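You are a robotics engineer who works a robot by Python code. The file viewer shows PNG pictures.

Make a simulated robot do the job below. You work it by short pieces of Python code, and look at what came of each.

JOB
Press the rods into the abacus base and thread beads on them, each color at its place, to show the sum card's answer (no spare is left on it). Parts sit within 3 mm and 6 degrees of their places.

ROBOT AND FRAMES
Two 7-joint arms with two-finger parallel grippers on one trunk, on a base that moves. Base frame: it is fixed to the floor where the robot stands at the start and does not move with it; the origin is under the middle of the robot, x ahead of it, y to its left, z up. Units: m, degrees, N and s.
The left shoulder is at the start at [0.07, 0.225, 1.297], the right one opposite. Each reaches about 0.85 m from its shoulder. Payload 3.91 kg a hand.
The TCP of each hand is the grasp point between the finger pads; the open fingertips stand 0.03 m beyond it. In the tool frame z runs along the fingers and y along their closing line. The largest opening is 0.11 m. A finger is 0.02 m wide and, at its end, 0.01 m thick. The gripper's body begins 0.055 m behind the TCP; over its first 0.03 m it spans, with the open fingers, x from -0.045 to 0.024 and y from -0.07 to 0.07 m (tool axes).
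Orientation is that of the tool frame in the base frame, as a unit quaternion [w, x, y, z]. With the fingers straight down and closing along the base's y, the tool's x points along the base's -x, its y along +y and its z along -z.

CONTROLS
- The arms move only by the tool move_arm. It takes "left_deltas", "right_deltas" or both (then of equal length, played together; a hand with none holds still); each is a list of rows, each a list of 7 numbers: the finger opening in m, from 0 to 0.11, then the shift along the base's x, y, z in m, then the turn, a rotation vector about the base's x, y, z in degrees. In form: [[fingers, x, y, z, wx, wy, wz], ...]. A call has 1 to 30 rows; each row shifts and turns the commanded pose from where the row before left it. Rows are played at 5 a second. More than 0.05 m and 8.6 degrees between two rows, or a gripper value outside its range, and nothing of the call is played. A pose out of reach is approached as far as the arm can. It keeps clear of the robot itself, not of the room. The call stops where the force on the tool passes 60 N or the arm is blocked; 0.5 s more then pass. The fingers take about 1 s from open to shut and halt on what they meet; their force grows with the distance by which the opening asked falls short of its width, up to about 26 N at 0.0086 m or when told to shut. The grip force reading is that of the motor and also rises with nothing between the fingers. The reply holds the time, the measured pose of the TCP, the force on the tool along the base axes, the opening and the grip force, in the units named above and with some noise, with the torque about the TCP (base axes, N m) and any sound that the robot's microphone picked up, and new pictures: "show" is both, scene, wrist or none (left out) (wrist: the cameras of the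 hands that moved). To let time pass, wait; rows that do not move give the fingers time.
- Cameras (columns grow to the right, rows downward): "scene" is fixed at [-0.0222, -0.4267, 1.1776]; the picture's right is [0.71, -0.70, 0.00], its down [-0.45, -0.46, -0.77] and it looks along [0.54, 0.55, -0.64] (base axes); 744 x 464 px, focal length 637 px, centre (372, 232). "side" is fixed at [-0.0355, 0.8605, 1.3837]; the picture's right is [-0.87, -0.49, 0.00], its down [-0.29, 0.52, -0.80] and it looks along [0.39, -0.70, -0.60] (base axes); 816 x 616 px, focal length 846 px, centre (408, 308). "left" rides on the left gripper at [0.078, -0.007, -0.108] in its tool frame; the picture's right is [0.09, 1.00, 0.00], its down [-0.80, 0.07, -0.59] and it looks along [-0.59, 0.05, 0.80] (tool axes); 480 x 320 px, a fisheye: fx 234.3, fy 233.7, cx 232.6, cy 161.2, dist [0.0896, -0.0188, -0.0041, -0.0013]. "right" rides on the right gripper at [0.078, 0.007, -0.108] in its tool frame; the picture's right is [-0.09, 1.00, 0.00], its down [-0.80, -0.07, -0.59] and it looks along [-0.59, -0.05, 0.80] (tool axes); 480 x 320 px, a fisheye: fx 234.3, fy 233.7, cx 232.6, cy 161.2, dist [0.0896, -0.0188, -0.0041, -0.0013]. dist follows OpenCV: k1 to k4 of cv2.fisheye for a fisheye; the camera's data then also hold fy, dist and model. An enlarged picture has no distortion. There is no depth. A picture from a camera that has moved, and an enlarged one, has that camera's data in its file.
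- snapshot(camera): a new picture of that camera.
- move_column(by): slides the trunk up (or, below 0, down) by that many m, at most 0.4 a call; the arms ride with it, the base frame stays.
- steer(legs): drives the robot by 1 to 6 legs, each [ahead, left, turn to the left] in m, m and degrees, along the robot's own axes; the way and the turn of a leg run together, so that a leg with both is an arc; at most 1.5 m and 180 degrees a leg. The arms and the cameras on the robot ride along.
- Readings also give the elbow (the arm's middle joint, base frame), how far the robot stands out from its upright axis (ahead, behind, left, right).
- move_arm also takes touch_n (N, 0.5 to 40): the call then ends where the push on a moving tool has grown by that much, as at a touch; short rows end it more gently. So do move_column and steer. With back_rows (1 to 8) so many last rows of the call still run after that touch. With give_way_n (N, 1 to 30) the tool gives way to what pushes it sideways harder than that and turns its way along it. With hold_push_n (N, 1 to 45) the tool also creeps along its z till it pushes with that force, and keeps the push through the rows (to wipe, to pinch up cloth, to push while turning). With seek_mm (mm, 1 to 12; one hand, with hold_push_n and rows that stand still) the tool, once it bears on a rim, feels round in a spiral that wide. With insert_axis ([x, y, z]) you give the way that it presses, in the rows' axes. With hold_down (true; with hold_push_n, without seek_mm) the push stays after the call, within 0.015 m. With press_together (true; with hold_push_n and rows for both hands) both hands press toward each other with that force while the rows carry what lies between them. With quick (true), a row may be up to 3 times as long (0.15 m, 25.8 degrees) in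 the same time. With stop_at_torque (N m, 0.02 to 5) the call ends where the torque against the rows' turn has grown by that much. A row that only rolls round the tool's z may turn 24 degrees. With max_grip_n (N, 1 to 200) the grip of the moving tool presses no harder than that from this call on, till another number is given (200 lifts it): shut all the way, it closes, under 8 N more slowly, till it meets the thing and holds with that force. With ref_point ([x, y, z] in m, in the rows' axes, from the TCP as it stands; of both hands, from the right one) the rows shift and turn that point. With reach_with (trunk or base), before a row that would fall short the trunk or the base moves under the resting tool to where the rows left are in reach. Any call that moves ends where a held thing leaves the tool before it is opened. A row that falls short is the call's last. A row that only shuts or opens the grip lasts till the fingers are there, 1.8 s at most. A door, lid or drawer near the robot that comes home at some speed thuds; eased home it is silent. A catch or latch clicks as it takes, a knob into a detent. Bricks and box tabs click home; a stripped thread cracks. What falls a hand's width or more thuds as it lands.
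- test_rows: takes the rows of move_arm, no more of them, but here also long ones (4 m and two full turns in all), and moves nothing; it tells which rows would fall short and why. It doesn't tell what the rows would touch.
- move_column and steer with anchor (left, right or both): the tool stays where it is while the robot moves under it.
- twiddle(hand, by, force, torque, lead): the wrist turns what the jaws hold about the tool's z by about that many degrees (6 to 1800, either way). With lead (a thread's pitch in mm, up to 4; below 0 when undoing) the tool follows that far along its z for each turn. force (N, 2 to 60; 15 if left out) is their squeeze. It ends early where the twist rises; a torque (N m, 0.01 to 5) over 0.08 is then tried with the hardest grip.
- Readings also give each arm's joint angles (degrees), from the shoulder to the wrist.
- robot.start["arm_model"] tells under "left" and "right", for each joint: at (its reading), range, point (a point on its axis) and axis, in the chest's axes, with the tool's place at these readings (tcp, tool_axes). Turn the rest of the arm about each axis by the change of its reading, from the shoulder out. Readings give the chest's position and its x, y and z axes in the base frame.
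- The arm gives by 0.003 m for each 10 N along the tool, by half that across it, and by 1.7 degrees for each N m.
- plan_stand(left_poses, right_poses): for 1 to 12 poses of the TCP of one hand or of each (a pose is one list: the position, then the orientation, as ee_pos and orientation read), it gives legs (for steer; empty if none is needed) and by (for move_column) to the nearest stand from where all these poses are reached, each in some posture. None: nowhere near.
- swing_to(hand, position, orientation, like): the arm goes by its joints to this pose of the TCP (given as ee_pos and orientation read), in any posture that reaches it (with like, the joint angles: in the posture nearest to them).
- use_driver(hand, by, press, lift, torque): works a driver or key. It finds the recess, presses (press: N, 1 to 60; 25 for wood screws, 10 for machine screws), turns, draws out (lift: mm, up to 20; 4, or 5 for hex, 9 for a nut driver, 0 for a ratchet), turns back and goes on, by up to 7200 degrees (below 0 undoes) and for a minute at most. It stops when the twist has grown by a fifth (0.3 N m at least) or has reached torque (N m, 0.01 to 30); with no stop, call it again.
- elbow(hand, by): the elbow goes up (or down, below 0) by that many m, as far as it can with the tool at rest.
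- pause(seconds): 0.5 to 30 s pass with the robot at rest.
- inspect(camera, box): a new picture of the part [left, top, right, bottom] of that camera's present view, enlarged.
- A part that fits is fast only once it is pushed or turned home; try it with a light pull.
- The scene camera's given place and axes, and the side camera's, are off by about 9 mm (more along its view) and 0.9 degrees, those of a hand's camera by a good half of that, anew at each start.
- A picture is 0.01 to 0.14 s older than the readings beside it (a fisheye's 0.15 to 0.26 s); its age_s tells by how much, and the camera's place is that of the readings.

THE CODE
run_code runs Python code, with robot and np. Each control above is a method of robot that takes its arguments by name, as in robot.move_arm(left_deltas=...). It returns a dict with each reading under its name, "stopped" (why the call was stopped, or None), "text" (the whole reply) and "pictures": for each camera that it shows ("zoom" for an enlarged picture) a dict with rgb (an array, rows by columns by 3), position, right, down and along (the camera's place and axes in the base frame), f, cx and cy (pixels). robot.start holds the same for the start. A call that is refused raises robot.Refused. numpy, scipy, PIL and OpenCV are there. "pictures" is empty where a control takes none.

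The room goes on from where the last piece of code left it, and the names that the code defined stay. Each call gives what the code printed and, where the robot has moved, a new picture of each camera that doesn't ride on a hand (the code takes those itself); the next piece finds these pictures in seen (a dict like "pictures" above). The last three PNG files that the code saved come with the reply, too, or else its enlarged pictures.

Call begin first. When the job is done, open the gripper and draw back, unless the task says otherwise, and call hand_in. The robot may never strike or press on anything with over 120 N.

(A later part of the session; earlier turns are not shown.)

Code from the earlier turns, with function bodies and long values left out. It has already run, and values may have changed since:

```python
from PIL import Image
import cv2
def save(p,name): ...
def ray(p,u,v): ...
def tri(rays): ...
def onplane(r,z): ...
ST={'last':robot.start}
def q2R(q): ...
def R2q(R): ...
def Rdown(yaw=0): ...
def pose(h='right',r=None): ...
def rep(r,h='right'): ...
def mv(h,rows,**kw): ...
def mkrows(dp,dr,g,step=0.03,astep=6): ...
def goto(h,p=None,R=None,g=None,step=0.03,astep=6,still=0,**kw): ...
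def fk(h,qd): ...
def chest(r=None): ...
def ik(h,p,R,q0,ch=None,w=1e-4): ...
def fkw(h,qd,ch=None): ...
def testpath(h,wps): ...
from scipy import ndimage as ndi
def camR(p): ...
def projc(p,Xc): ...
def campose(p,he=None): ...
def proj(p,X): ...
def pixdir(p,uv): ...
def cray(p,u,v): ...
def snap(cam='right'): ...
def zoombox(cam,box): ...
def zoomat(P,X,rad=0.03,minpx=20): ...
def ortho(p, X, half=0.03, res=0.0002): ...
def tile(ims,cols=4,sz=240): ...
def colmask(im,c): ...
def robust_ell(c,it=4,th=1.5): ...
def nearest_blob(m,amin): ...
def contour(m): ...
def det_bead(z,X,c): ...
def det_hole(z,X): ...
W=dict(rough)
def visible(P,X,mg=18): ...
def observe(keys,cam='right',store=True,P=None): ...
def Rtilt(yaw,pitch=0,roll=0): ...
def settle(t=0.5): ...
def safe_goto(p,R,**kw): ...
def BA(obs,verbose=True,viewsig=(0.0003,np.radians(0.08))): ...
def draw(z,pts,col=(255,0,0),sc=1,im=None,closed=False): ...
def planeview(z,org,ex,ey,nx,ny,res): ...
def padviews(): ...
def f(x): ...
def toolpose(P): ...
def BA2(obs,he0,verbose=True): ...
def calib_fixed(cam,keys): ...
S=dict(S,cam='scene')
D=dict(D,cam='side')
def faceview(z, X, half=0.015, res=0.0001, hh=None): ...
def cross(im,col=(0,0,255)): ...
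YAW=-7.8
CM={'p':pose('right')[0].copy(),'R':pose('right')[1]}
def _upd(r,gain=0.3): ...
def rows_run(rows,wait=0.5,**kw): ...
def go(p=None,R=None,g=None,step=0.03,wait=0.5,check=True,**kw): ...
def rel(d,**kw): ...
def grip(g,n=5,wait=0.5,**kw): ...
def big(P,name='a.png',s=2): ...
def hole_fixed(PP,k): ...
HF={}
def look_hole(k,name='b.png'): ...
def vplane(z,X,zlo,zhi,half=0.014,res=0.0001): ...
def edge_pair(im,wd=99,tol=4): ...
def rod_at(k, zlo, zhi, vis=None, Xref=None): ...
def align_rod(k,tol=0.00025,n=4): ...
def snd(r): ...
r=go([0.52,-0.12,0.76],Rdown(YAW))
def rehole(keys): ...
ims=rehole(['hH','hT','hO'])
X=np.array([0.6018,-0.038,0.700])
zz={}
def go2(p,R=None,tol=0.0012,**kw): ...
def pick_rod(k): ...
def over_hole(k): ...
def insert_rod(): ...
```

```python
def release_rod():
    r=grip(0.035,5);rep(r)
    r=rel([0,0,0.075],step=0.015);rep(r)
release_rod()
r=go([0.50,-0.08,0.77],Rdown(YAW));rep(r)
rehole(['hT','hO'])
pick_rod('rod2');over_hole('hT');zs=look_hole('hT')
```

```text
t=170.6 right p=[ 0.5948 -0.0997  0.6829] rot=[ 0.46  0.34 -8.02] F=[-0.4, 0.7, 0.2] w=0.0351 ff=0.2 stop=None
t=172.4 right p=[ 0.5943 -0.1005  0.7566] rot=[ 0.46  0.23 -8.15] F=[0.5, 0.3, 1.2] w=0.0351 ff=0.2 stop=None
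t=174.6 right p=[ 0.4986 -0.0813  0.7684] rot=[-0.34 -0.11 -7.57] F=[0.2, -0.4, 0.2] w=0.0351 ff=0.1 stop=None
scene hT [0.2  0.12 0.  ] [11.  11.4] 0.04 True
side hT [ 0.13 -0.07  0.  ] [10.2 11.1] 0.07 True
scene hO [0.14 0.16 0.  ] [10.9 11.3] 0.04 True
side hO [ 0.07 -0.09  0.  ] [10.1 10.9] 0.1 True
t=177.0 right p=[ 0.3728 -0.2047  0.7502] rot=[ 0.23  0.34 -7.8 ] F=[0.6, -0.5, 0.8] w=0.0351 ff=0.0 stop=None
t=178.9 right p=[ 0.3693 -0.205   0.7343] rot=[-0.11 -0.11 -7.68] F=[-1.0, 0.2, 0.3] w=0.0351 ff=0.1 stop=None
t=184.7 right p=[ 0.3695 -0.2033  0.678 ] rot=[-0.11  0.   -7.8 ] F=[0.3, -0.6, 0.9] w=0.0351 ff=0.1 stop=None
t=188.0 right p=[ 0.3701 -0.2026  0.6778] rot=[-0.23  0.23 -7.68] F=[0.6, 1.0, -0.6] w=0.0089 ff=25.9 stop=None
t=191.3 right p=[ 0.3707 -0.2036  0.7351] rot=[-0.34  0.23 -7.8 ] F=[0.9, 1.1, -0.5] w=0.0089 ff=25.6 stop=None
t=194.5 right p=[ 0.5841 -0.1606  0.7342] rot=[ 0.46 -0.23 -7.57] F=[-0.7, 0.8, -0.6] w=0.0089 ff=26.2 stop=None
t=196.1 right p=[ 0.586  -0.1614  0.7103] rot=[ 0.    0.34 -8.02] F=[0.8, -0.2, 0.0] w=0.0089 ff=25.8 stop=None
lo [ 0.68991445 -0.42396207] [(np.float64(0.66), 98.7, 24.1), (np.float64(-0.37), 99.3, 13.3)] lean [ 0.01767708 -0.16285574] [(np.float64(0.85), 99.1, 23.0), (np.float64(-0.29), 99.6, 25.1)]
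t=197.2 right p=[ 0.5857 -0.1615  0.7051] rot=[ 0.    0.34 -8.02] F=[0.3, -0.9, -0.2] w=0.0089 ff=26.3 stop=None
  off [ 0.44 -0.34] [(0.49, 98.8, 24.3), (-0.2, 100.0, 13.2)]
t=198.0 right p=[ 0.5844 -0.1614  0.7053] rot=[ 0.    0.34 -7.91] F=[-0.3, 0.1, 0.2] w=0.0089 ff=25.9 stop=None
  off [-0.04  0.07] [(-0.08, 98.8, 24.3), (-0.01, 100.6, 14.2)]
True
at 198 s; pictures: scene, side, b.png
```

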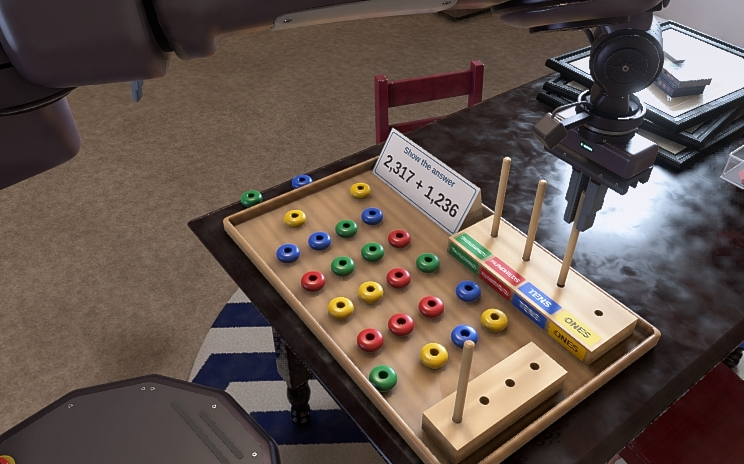

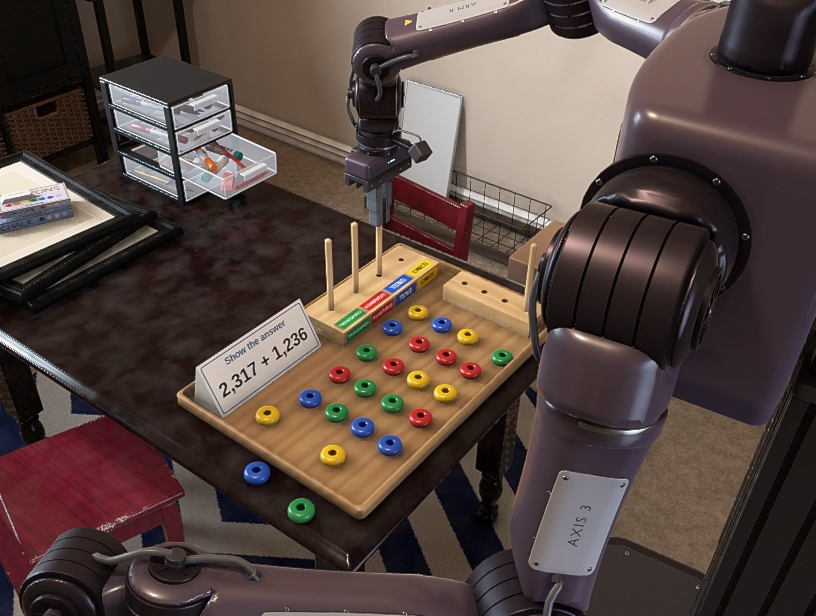

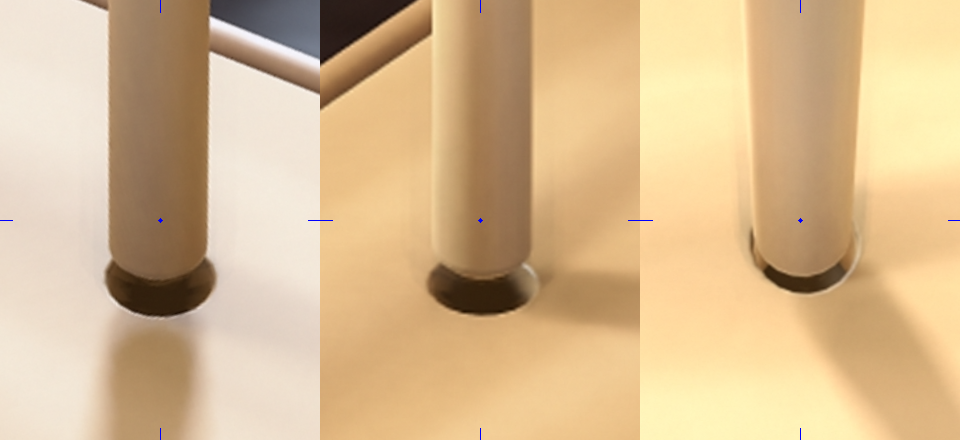

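```python
h=insert_rod();assert h
release_rod()
r=go([0.50,-0.10,0.77],Rdown(YAW));rep(r)
rehole(['hO'])
pick_rod('rod1');print(ST['last']['right_joint angles']);over_hole('hO');zs=look_hole('hO')
```

```text
t=200.6 right p=[ 0.5852 -0.1608  0.6892] rot=[ 0.    0.34 -7.91] F=[-0.1, -0.2, 0.2] w=0.0089 ff=26.2 stop=None
t=204.4 right p=[ 0.5852 -0.1608  0.6831] rot=[ 0.    0.23 -7.91] F=[-0.9, 0.2, 0.7] w=0.0089 ff=25.7 stop=stopped in row 16 (right hand): the force on the tool changed by as much as was asked; the commanded pose now lies on the row's line, as far along as the tool got
t=205.0 right p=[ 0.5843 -0.1624  0.6829] rot=[ 0.   0.  -7.8] F=[0.0, -0.2, 1.7] w=0.0089 ff=26.4 stop=None
['heard: snap']
t=207.1 right p=[ 0.5841 -0.162   0.6825] rot=[-0.11  0.34 -7.8 ] F=[0.3, -1.0, -0.6] w=0.0351 ff=0.1 stop=None
t=209.0 right p=[ 0.5834 -0.1606  0.7587] rot=[-0.11  0.34 -7.8 ] F=[-0.7, -0.2, -0.3] w=0.0351 ff=0.0 stop=None
t=210.9 right p=[ 0.4981 -0.1002  0.7705] rot=[ 0.11 -0.11 -7.8 ] F=[-0.1, 0.6, -0.5] w=0.0351 ff=0.1 stop=None
scene hO [0.17 0.17 0.  ] [10.9 11.4] 0.04 True
side hO [ 0.12 -0.13  0.  ] [10.2 11.1] 0.13 True
t=213.3 right p=[ 0.3322 -0.1979  0.7492] rot=[ 0.   0.  -7.8] F=[0.3, -0.1, -0.6] w=0.0351 ff=0.1 stop=None
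t=214.4 right p=[ 0.3305 -0.1985  0.7351] rot=[ 0.   0.  -7.8] F=[0.8, -1.0, -0.5] w=0.0351 ff=0.0 stop=None
t=219.4 right p=[ 0.3319 -0.1987  0.678 ] rot=[ 0.11  0.   -7.8 ] F=[-0.2, 0.2, 0.4] w=0.0351 ff=0.1 stop=None
t=222.9 right p=[ 0.3313 -0.1985  0.678 ] rot=[ 0.11  0.   -7.8 ] F=[0.6, 0.0, 0.0] w=0.0089 ff=26.3 stop=None
t=226.2 right p=[ 0.329  -0.1997  0.7362] rot=[ 0.11  0.   -7.8 ] F=[0.2, 0.1, -0.6] w=0.0089 ff=26.1 stop=None
[101.3, 85.0, -117.7, 124.2, -76.7, -7.3, 136.1]
t=229.3 right p=[ 0.5781 -0.2212  0.7362] rot=[ 0.11 -0.11 -7.68] F=[0.0, 0.0, 0.5] w=0.0089 ff=26.5 stop=None
t=231.4 right p=[ 0.5783 -0.2211  0.7088] rot=[-0.23  0.11 -8.15] F=[-1.1, 0.1, -0.7] w=0.0089 ff=26.3 stop=None
lo [0.13690026 1.04004321] [(np.float64(-0.94), 98.1, 23.4), (np.float64(-0.63), 99.5, 15.1)] lean [0.00453153 0.1154878 ] [(np.float64(-1.08), 98.4, 18.0), (np.float64(-0.7), 100.7, 24.2)]
t=232.4 right p=[ 0.5778 -0.2227  0.7041] rot=[-0.23  0.11 -8.15] F=[-0.3, 0.9, -0.3] w=0.0089 ff=25.5 stop=None
  off [ 0.4  -0.26] [(0.37, 98.1, 23.4), (-0.22, 100.2, 13.3)]
t=233.2 right p=[ 0.5778 -0.2227  0.7041] rot=[-0.23  0.11 -8.15] F=[0.6, 0.5, 0.6] w=0.0089 ff=26.1 stop=None
  off [ 0.37 -0.21] [(0.32, 98.2, 23.4), (-0.22, 100.3, 13.1)]
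True
at 233 s; pictures: scene, side, b.png
```

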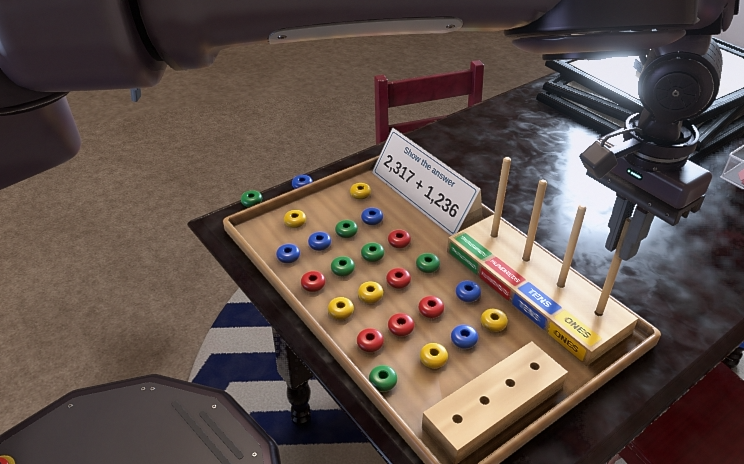

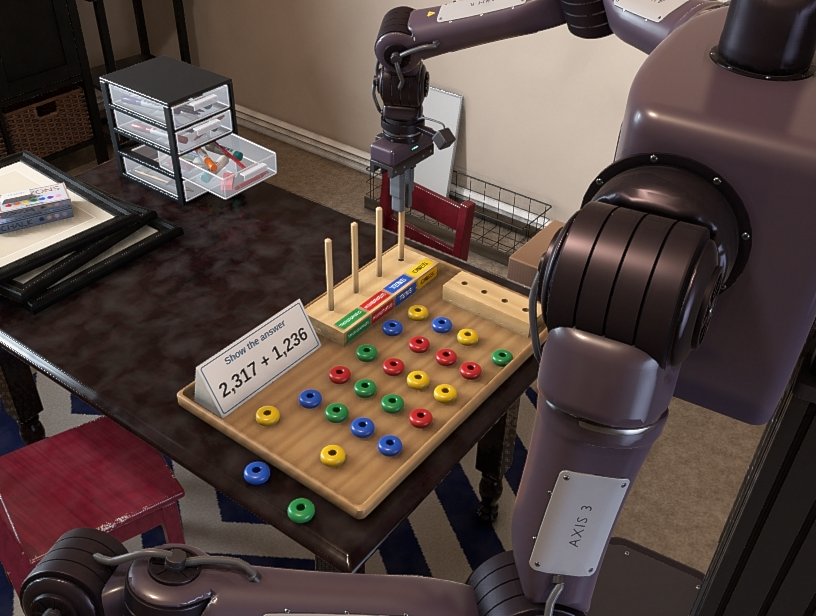

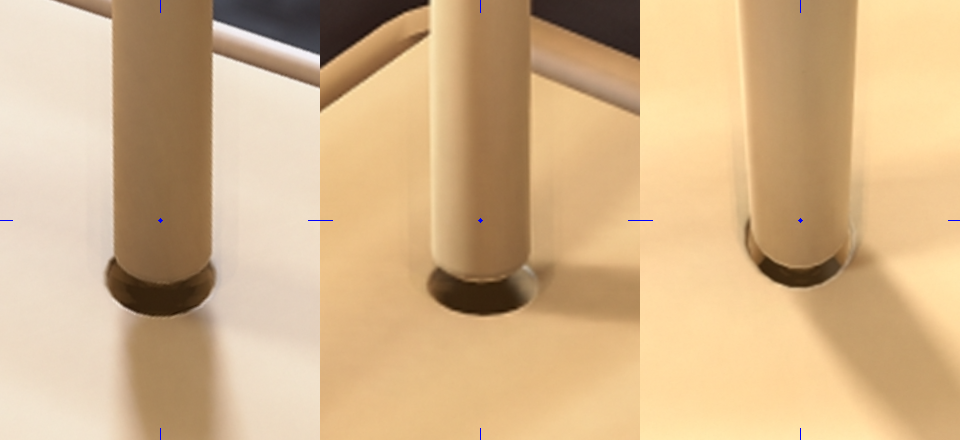

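```python
h=insert_rod();assert h
release_rod()
r=go([0.50,-0.15,0.77],Rdown(YAW),wait=0);r=go([0.47,0.0,0.76],Rdown(YAW));rep(r)
W['hTh']=np.array([0.6018,-0.0382,0.5705])
ROD={};ims=[[],[]]
for k in['hTh','hH','hT','hO']:
    X=W[k].copy();lo,i1=rod_at(None,0.592,0.604,Xref=X);hi,i2=rod_at(None,0.682,0.694,Xref=X)
    ROD[k]=np.r_[X[:2]+hi,0.7032];print(k,ROD[k].round(4),'lean',np.degrees((hi-lo)/0.09).round(2),[(float(a),float(b),float(c)) for a,b,c in i1+i2])
    for j,PP in enumerate((S,D)):
        z=zoomat(PP,ROD[k],0.02,minpx=16);ims[j].append(cross(faceview(z,ROD[k],0.012)[0]))
Image.fromarray(tile(ims[0]+ims[1])).save('a.png')
```

```text
t=235.7 right p=[ 0.5767 -0.2241  0.6876] rot=[-0.11  0.   -8.15] F=[0.0, 1.3, -0.6] w=0.0089 ff=25.9 stop=None
t=239.4 right p=[ 0.5772 -0.2231  0.6824] rot=[-0.11 -0.11 -8.26] F=[0.0, 0.9, 4.6] w=0.0089 ff=26.3 stop=stopped in row 16 (right hand): the force on the tool changed by as much as was asked; the commanded pose now lies on the row's line, as far along as the tool got
t=240.0 right p=[ 0.577  -0.2231  0.6823] rot=[-0.11 -0.11 -8.15] F=[-0.1, 0.9, 1.6] w=0.0089 ff=26.1 stop=None
['heard: snap']
t=242.1 right p=[ 0.5768 -0.2234  0.6819] rot=[-0.23  0.23 -8.02] F=[0.1, -1.1, 0.0] w=0.0347 ff=0.1 stop=None
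t=244.0 right p=[ 0.5775 -0.2224  0.756 ] rot=[-0.23  0.23 -8.02] F=[0.3, -1.3, 0.5] w=0.0347 ff=0.1 stop=None
t=247.9 right p=[0.4704 0.0028 0.7603] rot=[ 0.34 -0.11 -7.57] F=[0.3, -0.7, -0.5] w=0.0347 ff=0.1 stop=None
hTh [ 0.6021 -0.0383  0.7032] lean [-0.   -0.19] [(0.01, 98.8, 20.7), (-0.32, 99.2, 16.4), (0.25, 100.3, 21.4), (-0.15, 99.6, 26.5)]
hH [ 0.5938 -0.0996  0.7032] lean [-0.01 -0.19] [(0.03, 99.0, 21.6), (0.26, 99.6, 14.6), (0.28, 100.2, 16.9), (0.43, 100.1, 27.0)]
hT [ 0.5924 -0.158   0.7032] lean [8.65 3.52] [(0.14, 98.8, 22.1), (7.48, 103.6, 7.9), (0.41, 99.1, 28.0), (-7.01, 100.9, 3.4)]
hO [ 0.5779 -0.222   0.7032] lean [3.   0.79] [(0.12, 98.2, 22.1), (4.52, 93.4, 8.1), (0.41, 98.6, 21.1), (-0.2, 97.1, 1.8)]
at 248 s; pictures: scene, side, a.png
```

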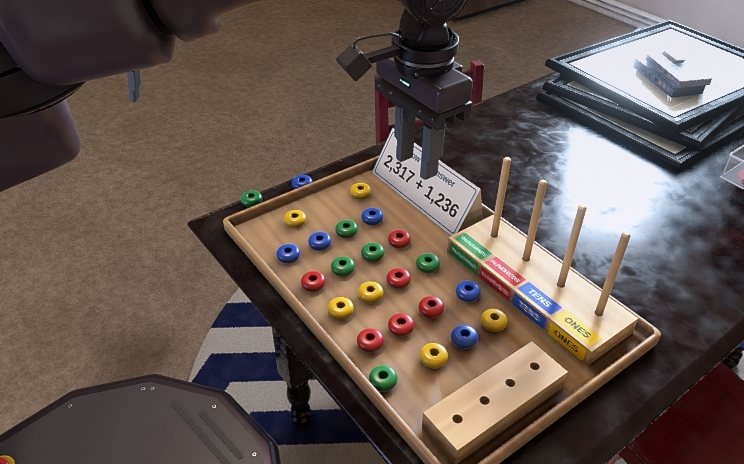

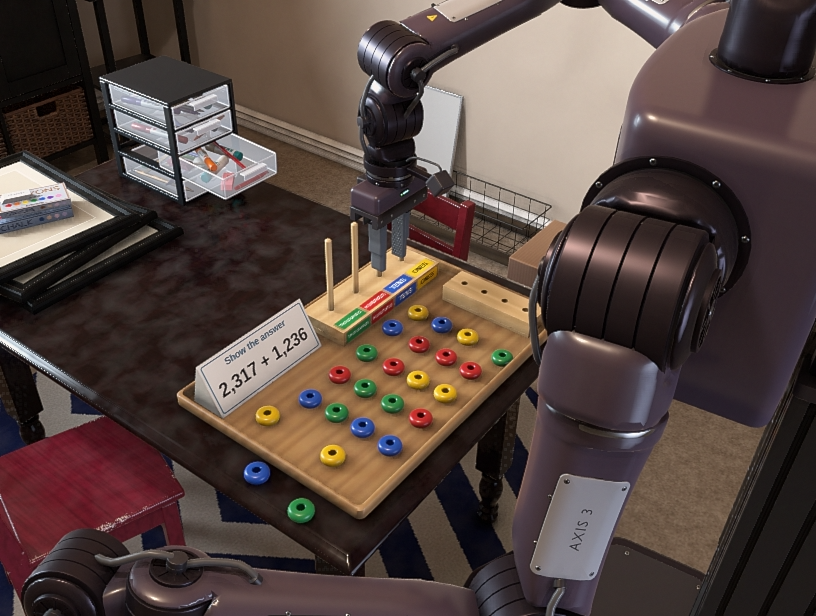

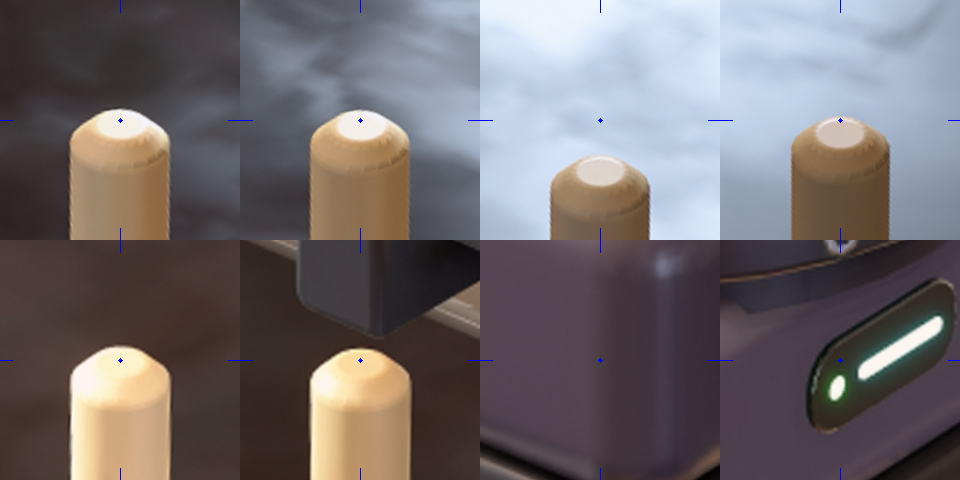

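```python
r=go([0.42,-0.08,0.70],Rdown(YAW),g=0.05);rep(r)
def measure_rods(keys,show=True):
    ims=[[],[]]
    for k in keys:
        X=W[k].copy();hi,i2=rod_at(None,0.684,0.696,Xref=X)
        ROD[k]=np.r_[X[:2]+hi,0.7030];print(k,ROD[k].round(4),[(float(a),float(b),float(c)) for a,b,c in i2])
        if show:
            for j,PP in enumerate((S,D)):
                z=zoomat(PP,ROD[k],0.02,minpx=16);ims[j].append(cross(faceview(z,ROD[k],0.012)[0]))
    return ims[0]+ims[1]
ims=measure_rods(['hTh','hH','hT','hO']);Image.fromarray(tile(ims)).save('a.png')
o=observe(['Y5','G4','R5','R4','B4','R3','Y4'],store=False)
for k,d in o.items(): print(k,d['X'].round(4),W[k].round(4),(d['d']*1000).round(2),d['ok'])
ims=[]
P=snap()
for PP,k in((S,'R2'),(D,'B1'),(P,'R4')):
    z=zoomat(PP,W[k],0.025,minpx=16);ims.append(cross(faceview(z,W[k],0.02)[0]));o_,_=campose(z);v=o_-W[k];print('elev',np.degrees(np.arcsin(v[2]/np.linalg.norm(v))),np.linalg.norm(v))
Image.fromarray(np.hstack(ims)).save('b.png')
```

```text
t=250.3 right p=[ 0.4187 -0.0794  0.6991] rot=[ 0.11  0.11 -8.15] F=[-0.4, -0.4, 0.1] w=0.0499 ff=0.1 stop=None
hTh [ 0.6021 -0.0383  0.703 ] [(0.26, 100.3, 21.1), (-0.15, 99.6, 26.1)]
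hH [ 0.5937 -0.0997  0.703 ] [(0.29, 100.2, 16.7), (0.44, 100.1, 26.6)]
hT [ 0.5854 -0.161   0.703 ] [(0.41, 99.1, 28.8), (0.49, 100.1, 25.9)]
hO [ 0.5771 -0.2223  0.703 ] [(0.42, 98.5, 21.5), (0.62, 100.2, 24.9)]
Y5 [ 0.3919 -0.1116  0.546 ] [ 0.3979 -0.1093  0.546 ] [33.51 34.39] True
R4 [ 0.3978 -0.0492  0.5491] [ 0.3983 -0.0499  0.5491] [32.58 33.33] True
B4 [ 0.441  -0.1177  0.5489] [ 0.4416 -0.1188  0.5489] [32.54 34.28] True
R3 [ 0.4486 -0.0552  0.5491] [ 0.4491 -0.0561  0.5491] [32.56 34.21] True
Y4 [ 0.4899 -0.1261  0.5493] [ 0.4904 -0.1274  0.5493] [32.87 35.48] True
elev 44.166088112081525 0.881210577395651
elev 44.81304008017879 1.1956074366941674
elev 76.97948039264683 0.26979775742863465
at 250 s; pictures: scene, side, a.png, b.png
```

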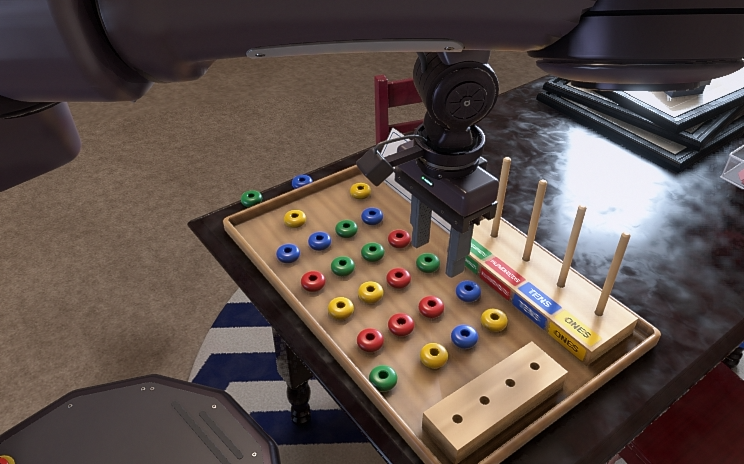

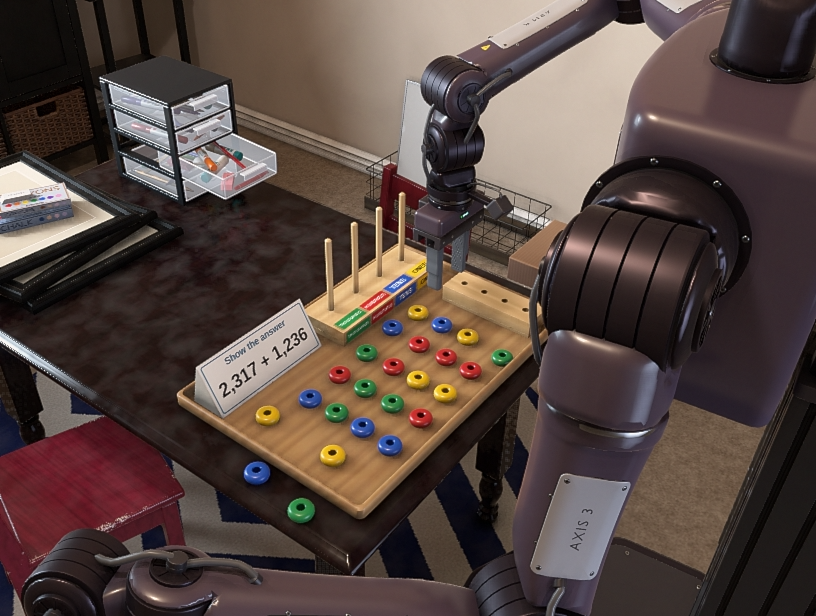

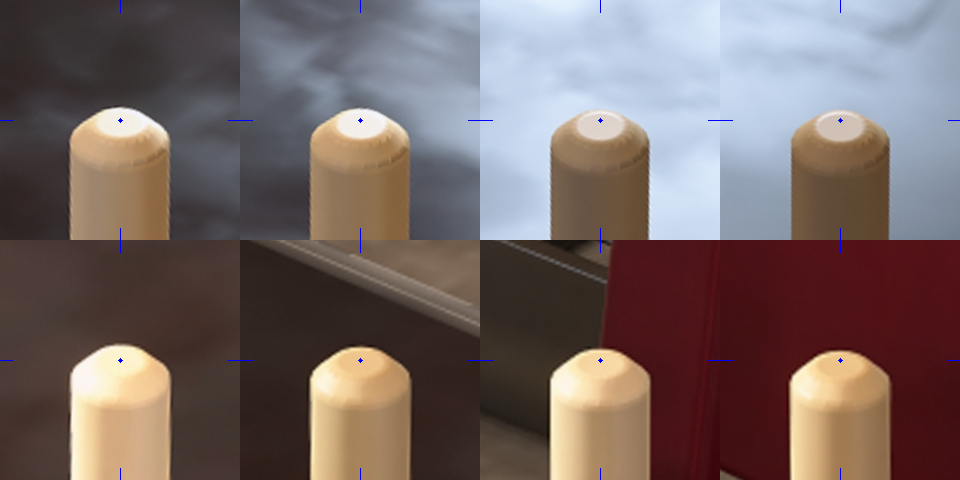

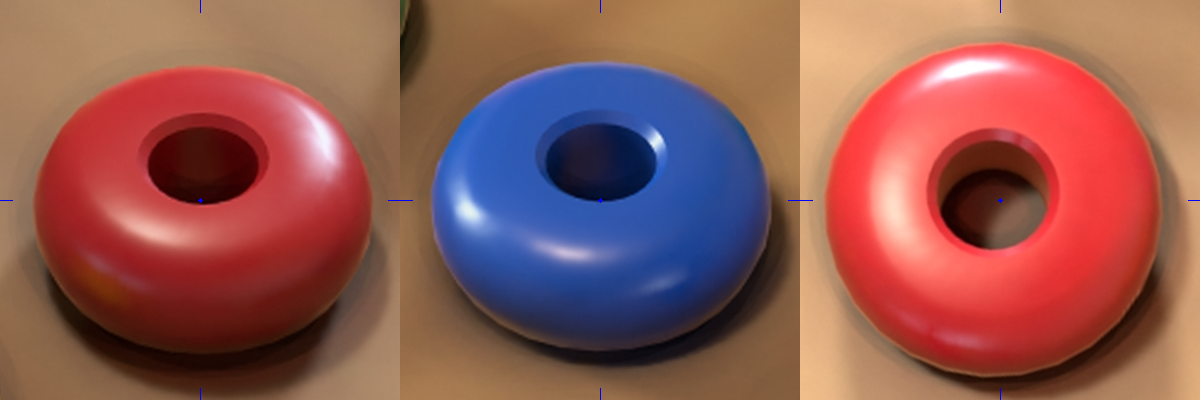

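```python
for a,b in(((392,128),(199,366)),((479,190),(300,299))): print('card top',tri([cray(S,*a),cray(D,*b)]))
W['Y5']=np.array([0.3918,-0.1122,0.549]);ZG=0.5746
def pick_bead(k,yaw=YAW):
    X=W[k];R=Rdown(yaw)
    r=go([X[0],X[1],max(0.66,min(CM['p'][2],0.75))],R,g=0.048,wait=0)
    r=go([X[0],X[1],0.61],R,wait=0.5);r=go2([X[0],X[1],0.596],R);rep(r)
    r=go([X[0],X[1],ZG],None,step=0.008,touch_n=5);rep(r);assert not r['stopped'],r['stopped']
    r=grip(0.0,6,max_grip_n=10);rep(r);assert 0.029<r['right_grip_width']<0.036
    r=rel([0,0,0.02],step=0.007,wait=0)
    return r
r=pick_bead('G3');r=settle();rep(r)
P=snap();tp,tR=toolpose(P);z=zoomat(P,tp+tR.apply([0,0,0.025]),0.03)
im=draw(z,tp+tR.apply([[0.017*np.cos(t),0.017*np.sin(t),0.025] for t in np.linspace(0,6.3,40)]));Image.fromarray(im).save('a.png')
```

```text
card top (array([0.65005551, 0.21704378, 0.61767985]), [np.float64(0.0002585592039349758), np.float64(0.00025855920393490163)])
card top (array([0.62367441, 0.01271071, 0.61407451]), [np.float64(0.0007290874137551897), np.float64(0.0007290874137553547)])
t=257.3 right p=[0.509  0.005  0.5966] rot=[ 0.23  0.   -7.91] F=[-0.1, 0.1, -0.3] w=0.0477 ff=0.1 stop=None
t=259.1 right p=[0.5081 0.0045 0.5766] rot=[ 0.23  0.   -7.91] F=[-0.6, 0.8, -0.1] w=0.0477 ff=0.1 stop=None
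t=262.1 right p=[0.5084 0.0038 0.576 ] rot=[ 0.23 -0.23 -7.68] F=[-0.3, 0.2, -0.3] w=0.034 ff=10.0 stop=None
t=263.6 right p=[0.5082 0.0051 0.5955] rot=[ 0.23 -0.23 -7.57] F=[0.8, 0.0, -0.6] w=0.034 ff=9.6 stop=None
at 264 s; pictures: scene, side, a.png
```

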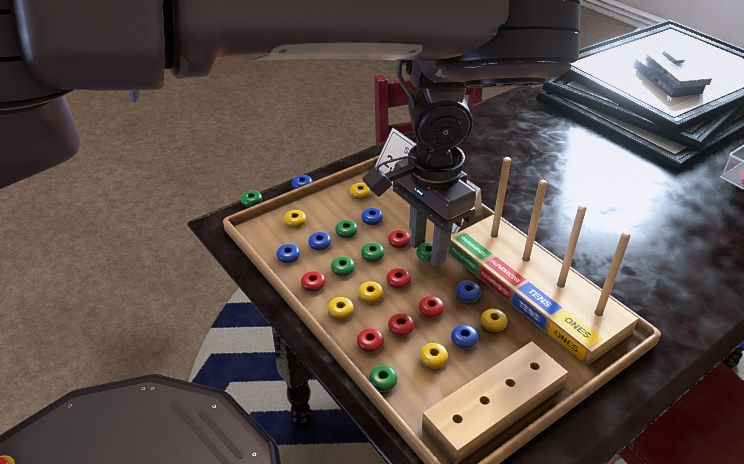

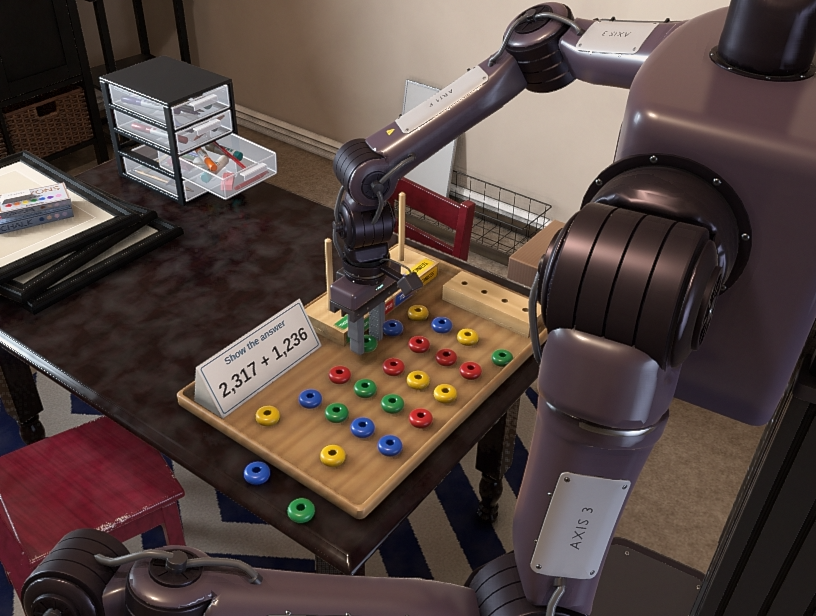

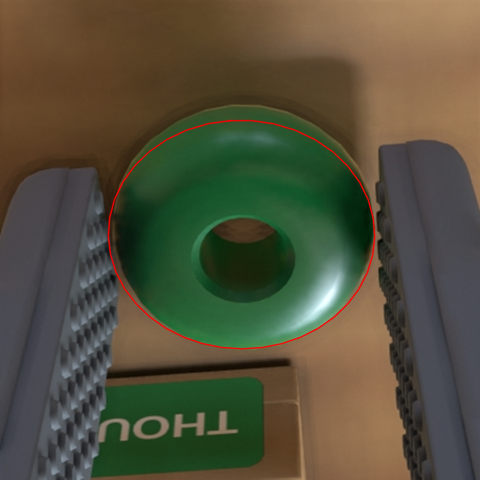

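```python
def carry(k):
    X=ROD[k];p=CM['p'].copy()
    r=go([min(p[0],0.51),p[1],0.70],None,wait=0)
    r=go([0.515+0.137*(X[1]+0.04),0.5*(p[1]+X[1]) if abs(p[1]-X[1])<0.1 else X[1]+0.05*np.sign(p[1]-X[1]),0.755],Rdown(YAW),wait=0)
    r=go([X[0],X[1],0.755],Rdown(YAW));rep(r)
    r=go([X[0],X[1],0.743],Rdown(YAW),step=0.006);rep(r);assert 0.029<r['right_grip_width']<0.036
def look_bead(k,name='b.png',dz=0.008):
    ims=[];P=snap();zs={}
    for PP in(S,D,P):
        X=ROD[k]+[0,0,dz]
        z=zoomat(PP,X,0.035,minpx=24);zs[PP['cam']]=z;ims.append(cross(faceview(z,X,0.025,0.000125,hh=0.028)[0]))
    Image.fromarray(np.hstack(ims)).save(name);return zs
carry('hTh');zs=look_bead('hTh')
```

```text
t=267.7 right p=[ 0.6004 -0.0385  0.7538] rot=[-0.11 -0.23 -8.15] F=[-0.4, 0.1, 0.0] w=0.034 ff=9.9 stop=None
t=269.1 right p=[ 0.6027 -0.0382  0.7421] rot=[ 0.11 -0.23 -7.45] F=[0.2, 0.0, 0.2] w=0.034 ff=9.9 stop=None
at 269 s; pictures: scene, side, b.png
```

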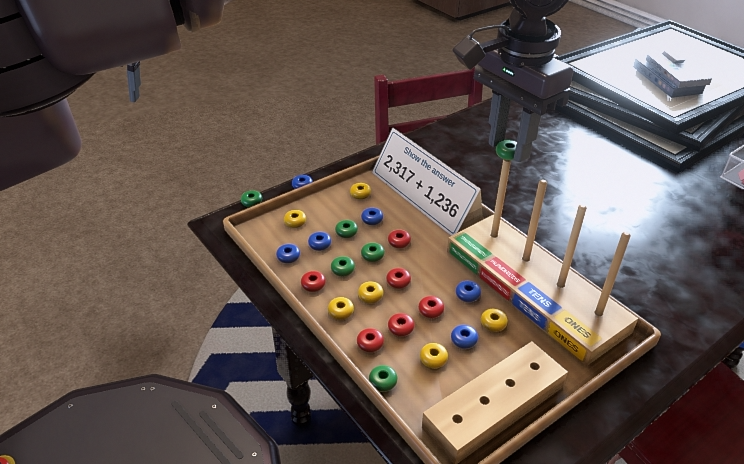

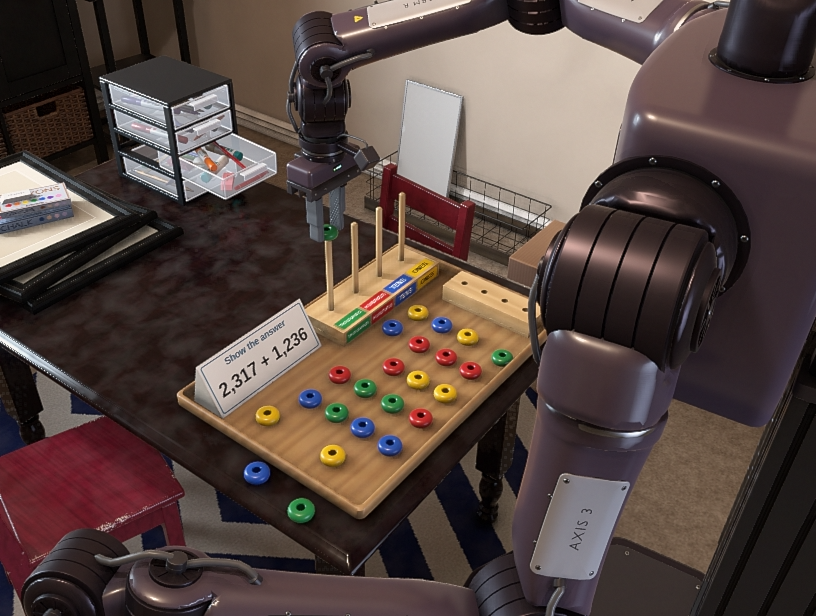

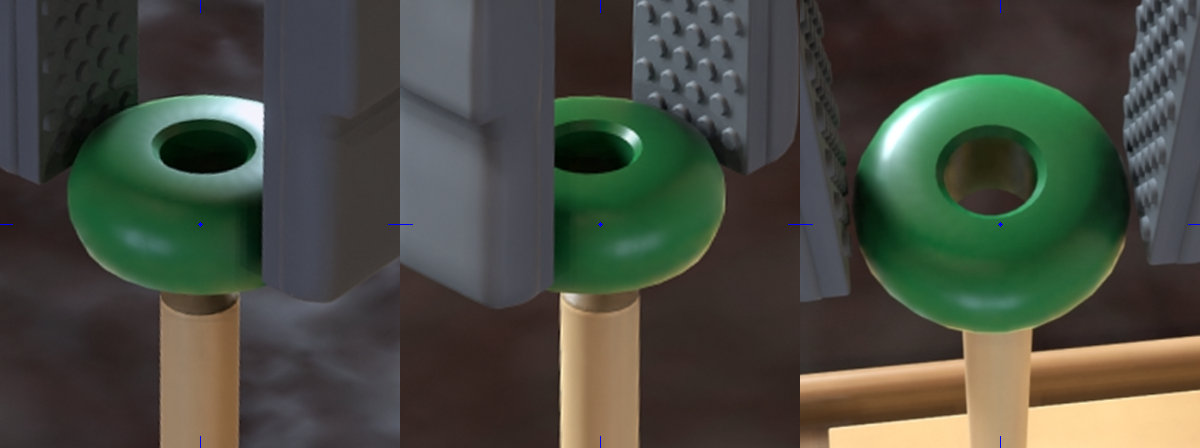

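```python
def fit_bead(z,X,c,arc,rng=(0.007,0.008)):
    res=0.000125;im,bk,o=faceview(z,X,0.027,res,hh=0.024);v=o-X;se=v[2]/np.linalg.norm(v)
    a,rr=0.0099/res,0.00705/res;th=np.radians(np.linspace(arc[0],arc[1],70));nx,ny=np.cos(th),-np.sin(th)
    den=np.sqrt((a*nx)**2+(a*se*ny)**2);px=a*a*nx/den+rr*nx;py=(a*se)**2*ny/den+rr*ny
    f=np.sqrt(im.astype(np.float32))*16
    gx=ndi.gaussian_filter(f,(1.6,1.6,0),order=(0,1,0));gy=ndi.gaussian_filter(f,(1.6,1.6,0),order=(1,0,0))
    m=ndi.gaussian_filter(colmask(im,c).astype(np.float32),1.5)
    Hh,Ww=im.shape[:2];c0=np.array([(Ww-1)/2,(Hh-1)/2])
    def sc(U,V):
        x=c0[0]+U[...,None]+px;y=c0[1]+V[...,None]+py;s=0
        for ch in range(3):
            s=s+(ndi.map_coordinates(gx[...,ch],[y,x],order=1)*nx+ndi.map_coordinates(gy[...,ch],[y,x],order=1)*ny)**2
        g=np.minimum(np.sqrt(s),12)/12
        ins=ndi.map_coordinates(m,[y-8*ny,x-8*nx],order=1);out=ndi.map_coordinates(m,[y+8*ny,x+8*nx],order=1)
        return g.mean(-1),(ins-out).mean(-1)
    U,V=np.meshgrid(np.arange(-rng[0]/res,rng[0]/res,1.5),np.arange(-rng[1]/res,rng[1]/res,1.5));g,q=sc(U,V);i=np.argmax(g+q);u0,v0=U.flat[i],V.flat[i]
    U,V=np.meshgrid(u0+np.arange(-3,3,0.25),v0+np.arange(-3,3,0.25));g,q=sc(U,V);i=np.argmax(g);u0,v0=U.flat[i],V.flat[i]
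    vis=im.copy()
    for x,y in zip(px,py): cv2.circle(vis,(int(round(c0[0]+u0+x)),int(round(c0[1]+v0+y))),1,(255,255,255),-1)
    Xp=bk(c0[0]+u0,c0[1]+v0);d=Xp-o
    return (o,d/np.linalg.norm(d)),(round(float(g.flat[i]),2),round(float(q.flat[i]),2)),cross(vis)
ARC={'scene':(160,285),'side':(-95,20)}
def bead_at(k,c,zc,vis=None):
    X=np.r_[ROD[k][:2],zc];A=[];b=[];rays=[];info=[]
    for PP in(S,D):
        z=zoomat(PP,X,0.035,minpx=24);ry,s,im=fit_bead(z,X,c,ARC[PP['cam']]);rays.append(ry);info.append(s)
        if vis is not None: vis.append(im)
        o,d=ry;n=np.cross(d,[0,0,1.]);n/=np.linalg.norm(n);A.append(n[:2]);b.append(n[:2]@(o-X)[:2])
    off=np.linalg.solve(np.array(A),np.array(b))
    zs=[o[2]+d[2]*np.linalg.norm(X[:2]+off-o[:2])/np.linalg.norm(d[:2]) for o,d in rays]
    return off,zs,info
vis=[];print(bead_at('hTh','G',0.715,vis));Image.fromarray(np.hstack(vis)).save('a.png')
```

```text
(array([0.0010692, 0.0003276]), [np.float64(0.7143250732017268), np.float64(0.7148222254654926)], [(0.9, 1.0), (0.95, 0.98)])
at 269 s; pictures: a.png
```

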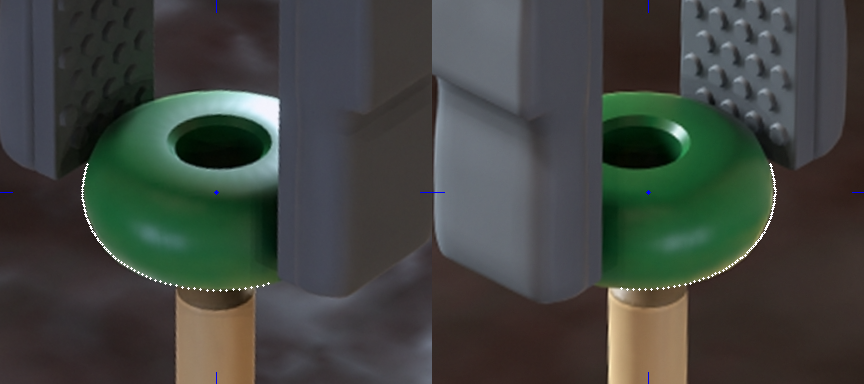

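```python
def align_bead(k,c,zc=0.715,tol=0.0005,n=5,gain=0.85):
    for i in range(n):
        vis=[];off,zs,info=bead_at(k,c,zc,vis);zc=float(np.mean(zs));ST['vis']=vis
        print('  off',(off*1000).round(2),np.round(zs,4),info)
        assert np.linalg.norm(off)<0.006 and abs(zs[0]-zs[1])<0.002 and min(s[0] for s in info)>0.45 and min(s[1] for s in info)>0.5
        if np.linalg.norm(off)<tol or (i==n-1 and np.linalg.norm(off)<0.001): return zc
        dz=0.7125-zc if zc>0.7135 else 0
        rows_run([[0,-gain*off[0],-gain*off[1],dz,0,0,0]]);zc+=dz
    raise Exception('not aligned')
zc=align_bead('hTh','G');ztcp=CM['p'][2];print(zc,ztcp)
r=rows_run([[0,0,0,-0.003,0,0,0]]*8,touch_n=3);rep(r);print(snd(r))
zs=look_bead('hTh',dz=-0.01)
```

```text
off [1.04 0.31] [0.7143 0.7148] [(0.9, 1.0), (0.95, 0.97)]
  off [ 0.41 -0.37] [0.7124 0.7129] [(0.9, 1.0), (0.93, 0.98)]
  off [ 0.48 -0.29] [0.7125 0.713 ] [(0.91, 1.0), (0.93, 0.97)]
  off [-0.01  0.51] [0.7125 0.7128] [(0.91, 1.0), (0.96, 0.92)]
  off [0.01 0.48] [0.7125 0.7128] [(0.92, 1.0), (0.96, 0.94)]
0.712614087332646 0.7410619711003402
t=275.1 right p=[ 0.6012 -0.0373  0.7167] rot=[ 0.11 -0.23 -7.45] F=[-0.2, -0.6, -0.2] w=0.034 ff=9.7 stop=None
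[]
at 275 s; pictures: scene, side, b.png
```

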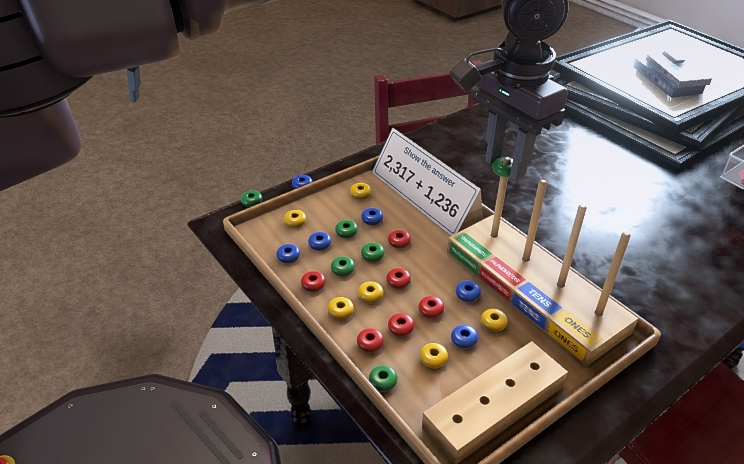

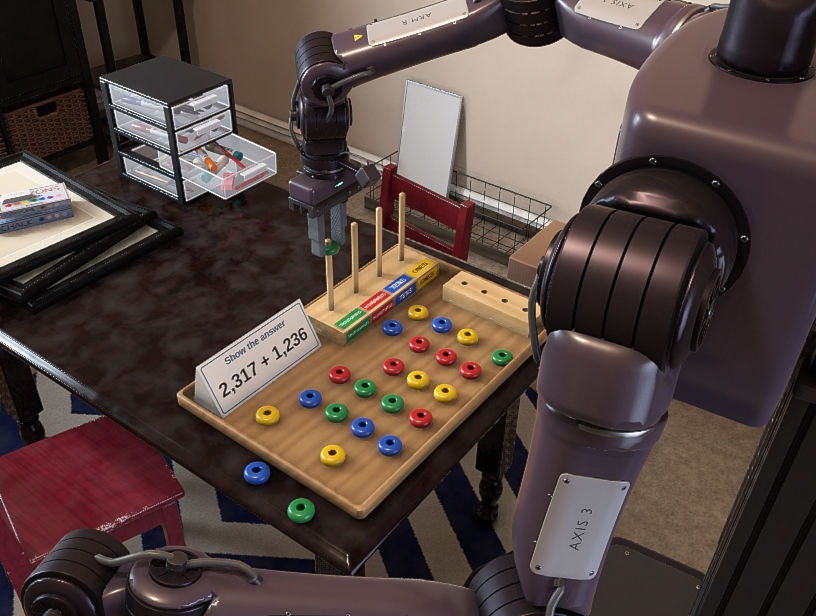

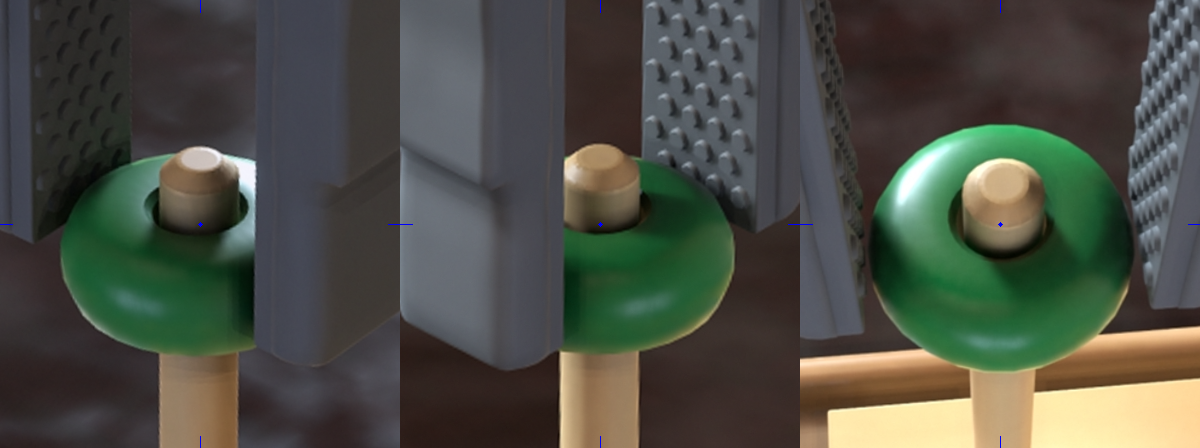

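```python
dz=0.657-CM['p'][2]
r=rows_run(mkrows([0,0,dz],[0,0,0],0,step=0.005),touch_n=4);rep(r);print(snd(r))
zs=look_bead('hTh',dz=-0.07,name='a.png')
r=grip(0.046,5);rep(r);print(snd(r),[l for l in r['text'].split('\n') if 'heard' in l])
r=rel([0,0,0.095],step=0.015);rep(r)
ims=[]
for PP in(S,D):
    X=np.r_[ROD['hTh'][:2],0.63];z=zoomat(PP,X,0.09);ims.append(faceview(z,X,0.05,0.0003,hh=0.08)[0])
Image.fromarray(np.hstack(ims)).save('b.png');measure_rods(['hTh'],show=False)
```

```text
t=279.2 right p=[ 0.601  -0.0393  0.6576] rot=[ 0.11 -0.23 -7.45] F=[0.6, -0.9, 0.9] w=0.034 ff=9.8 stop=None
[]
t=281.2 right p=[ 0.601  -0.0376  0.6584] rot=[ 0.23  0.11 -7.34] F=[-0.6, -0.1, 0.3] w=0.0461 ff=0.0 stop=None
[] []
t=283.6 right p=[ 0.602  -0.0393  0.7522] rot=[ 0.11  0.11 -7.34] F=[-0.6, 0.3, 0.1] w=0.0461 ff=0.0 stop=None
hTh [ 0.6025 -0.0381  0.703 ] [(0.34, 100.3, 20.3), (-0.62, 99.6, 26.1)]
at 284 s; pictures: scene, side, a.png, b.png
```

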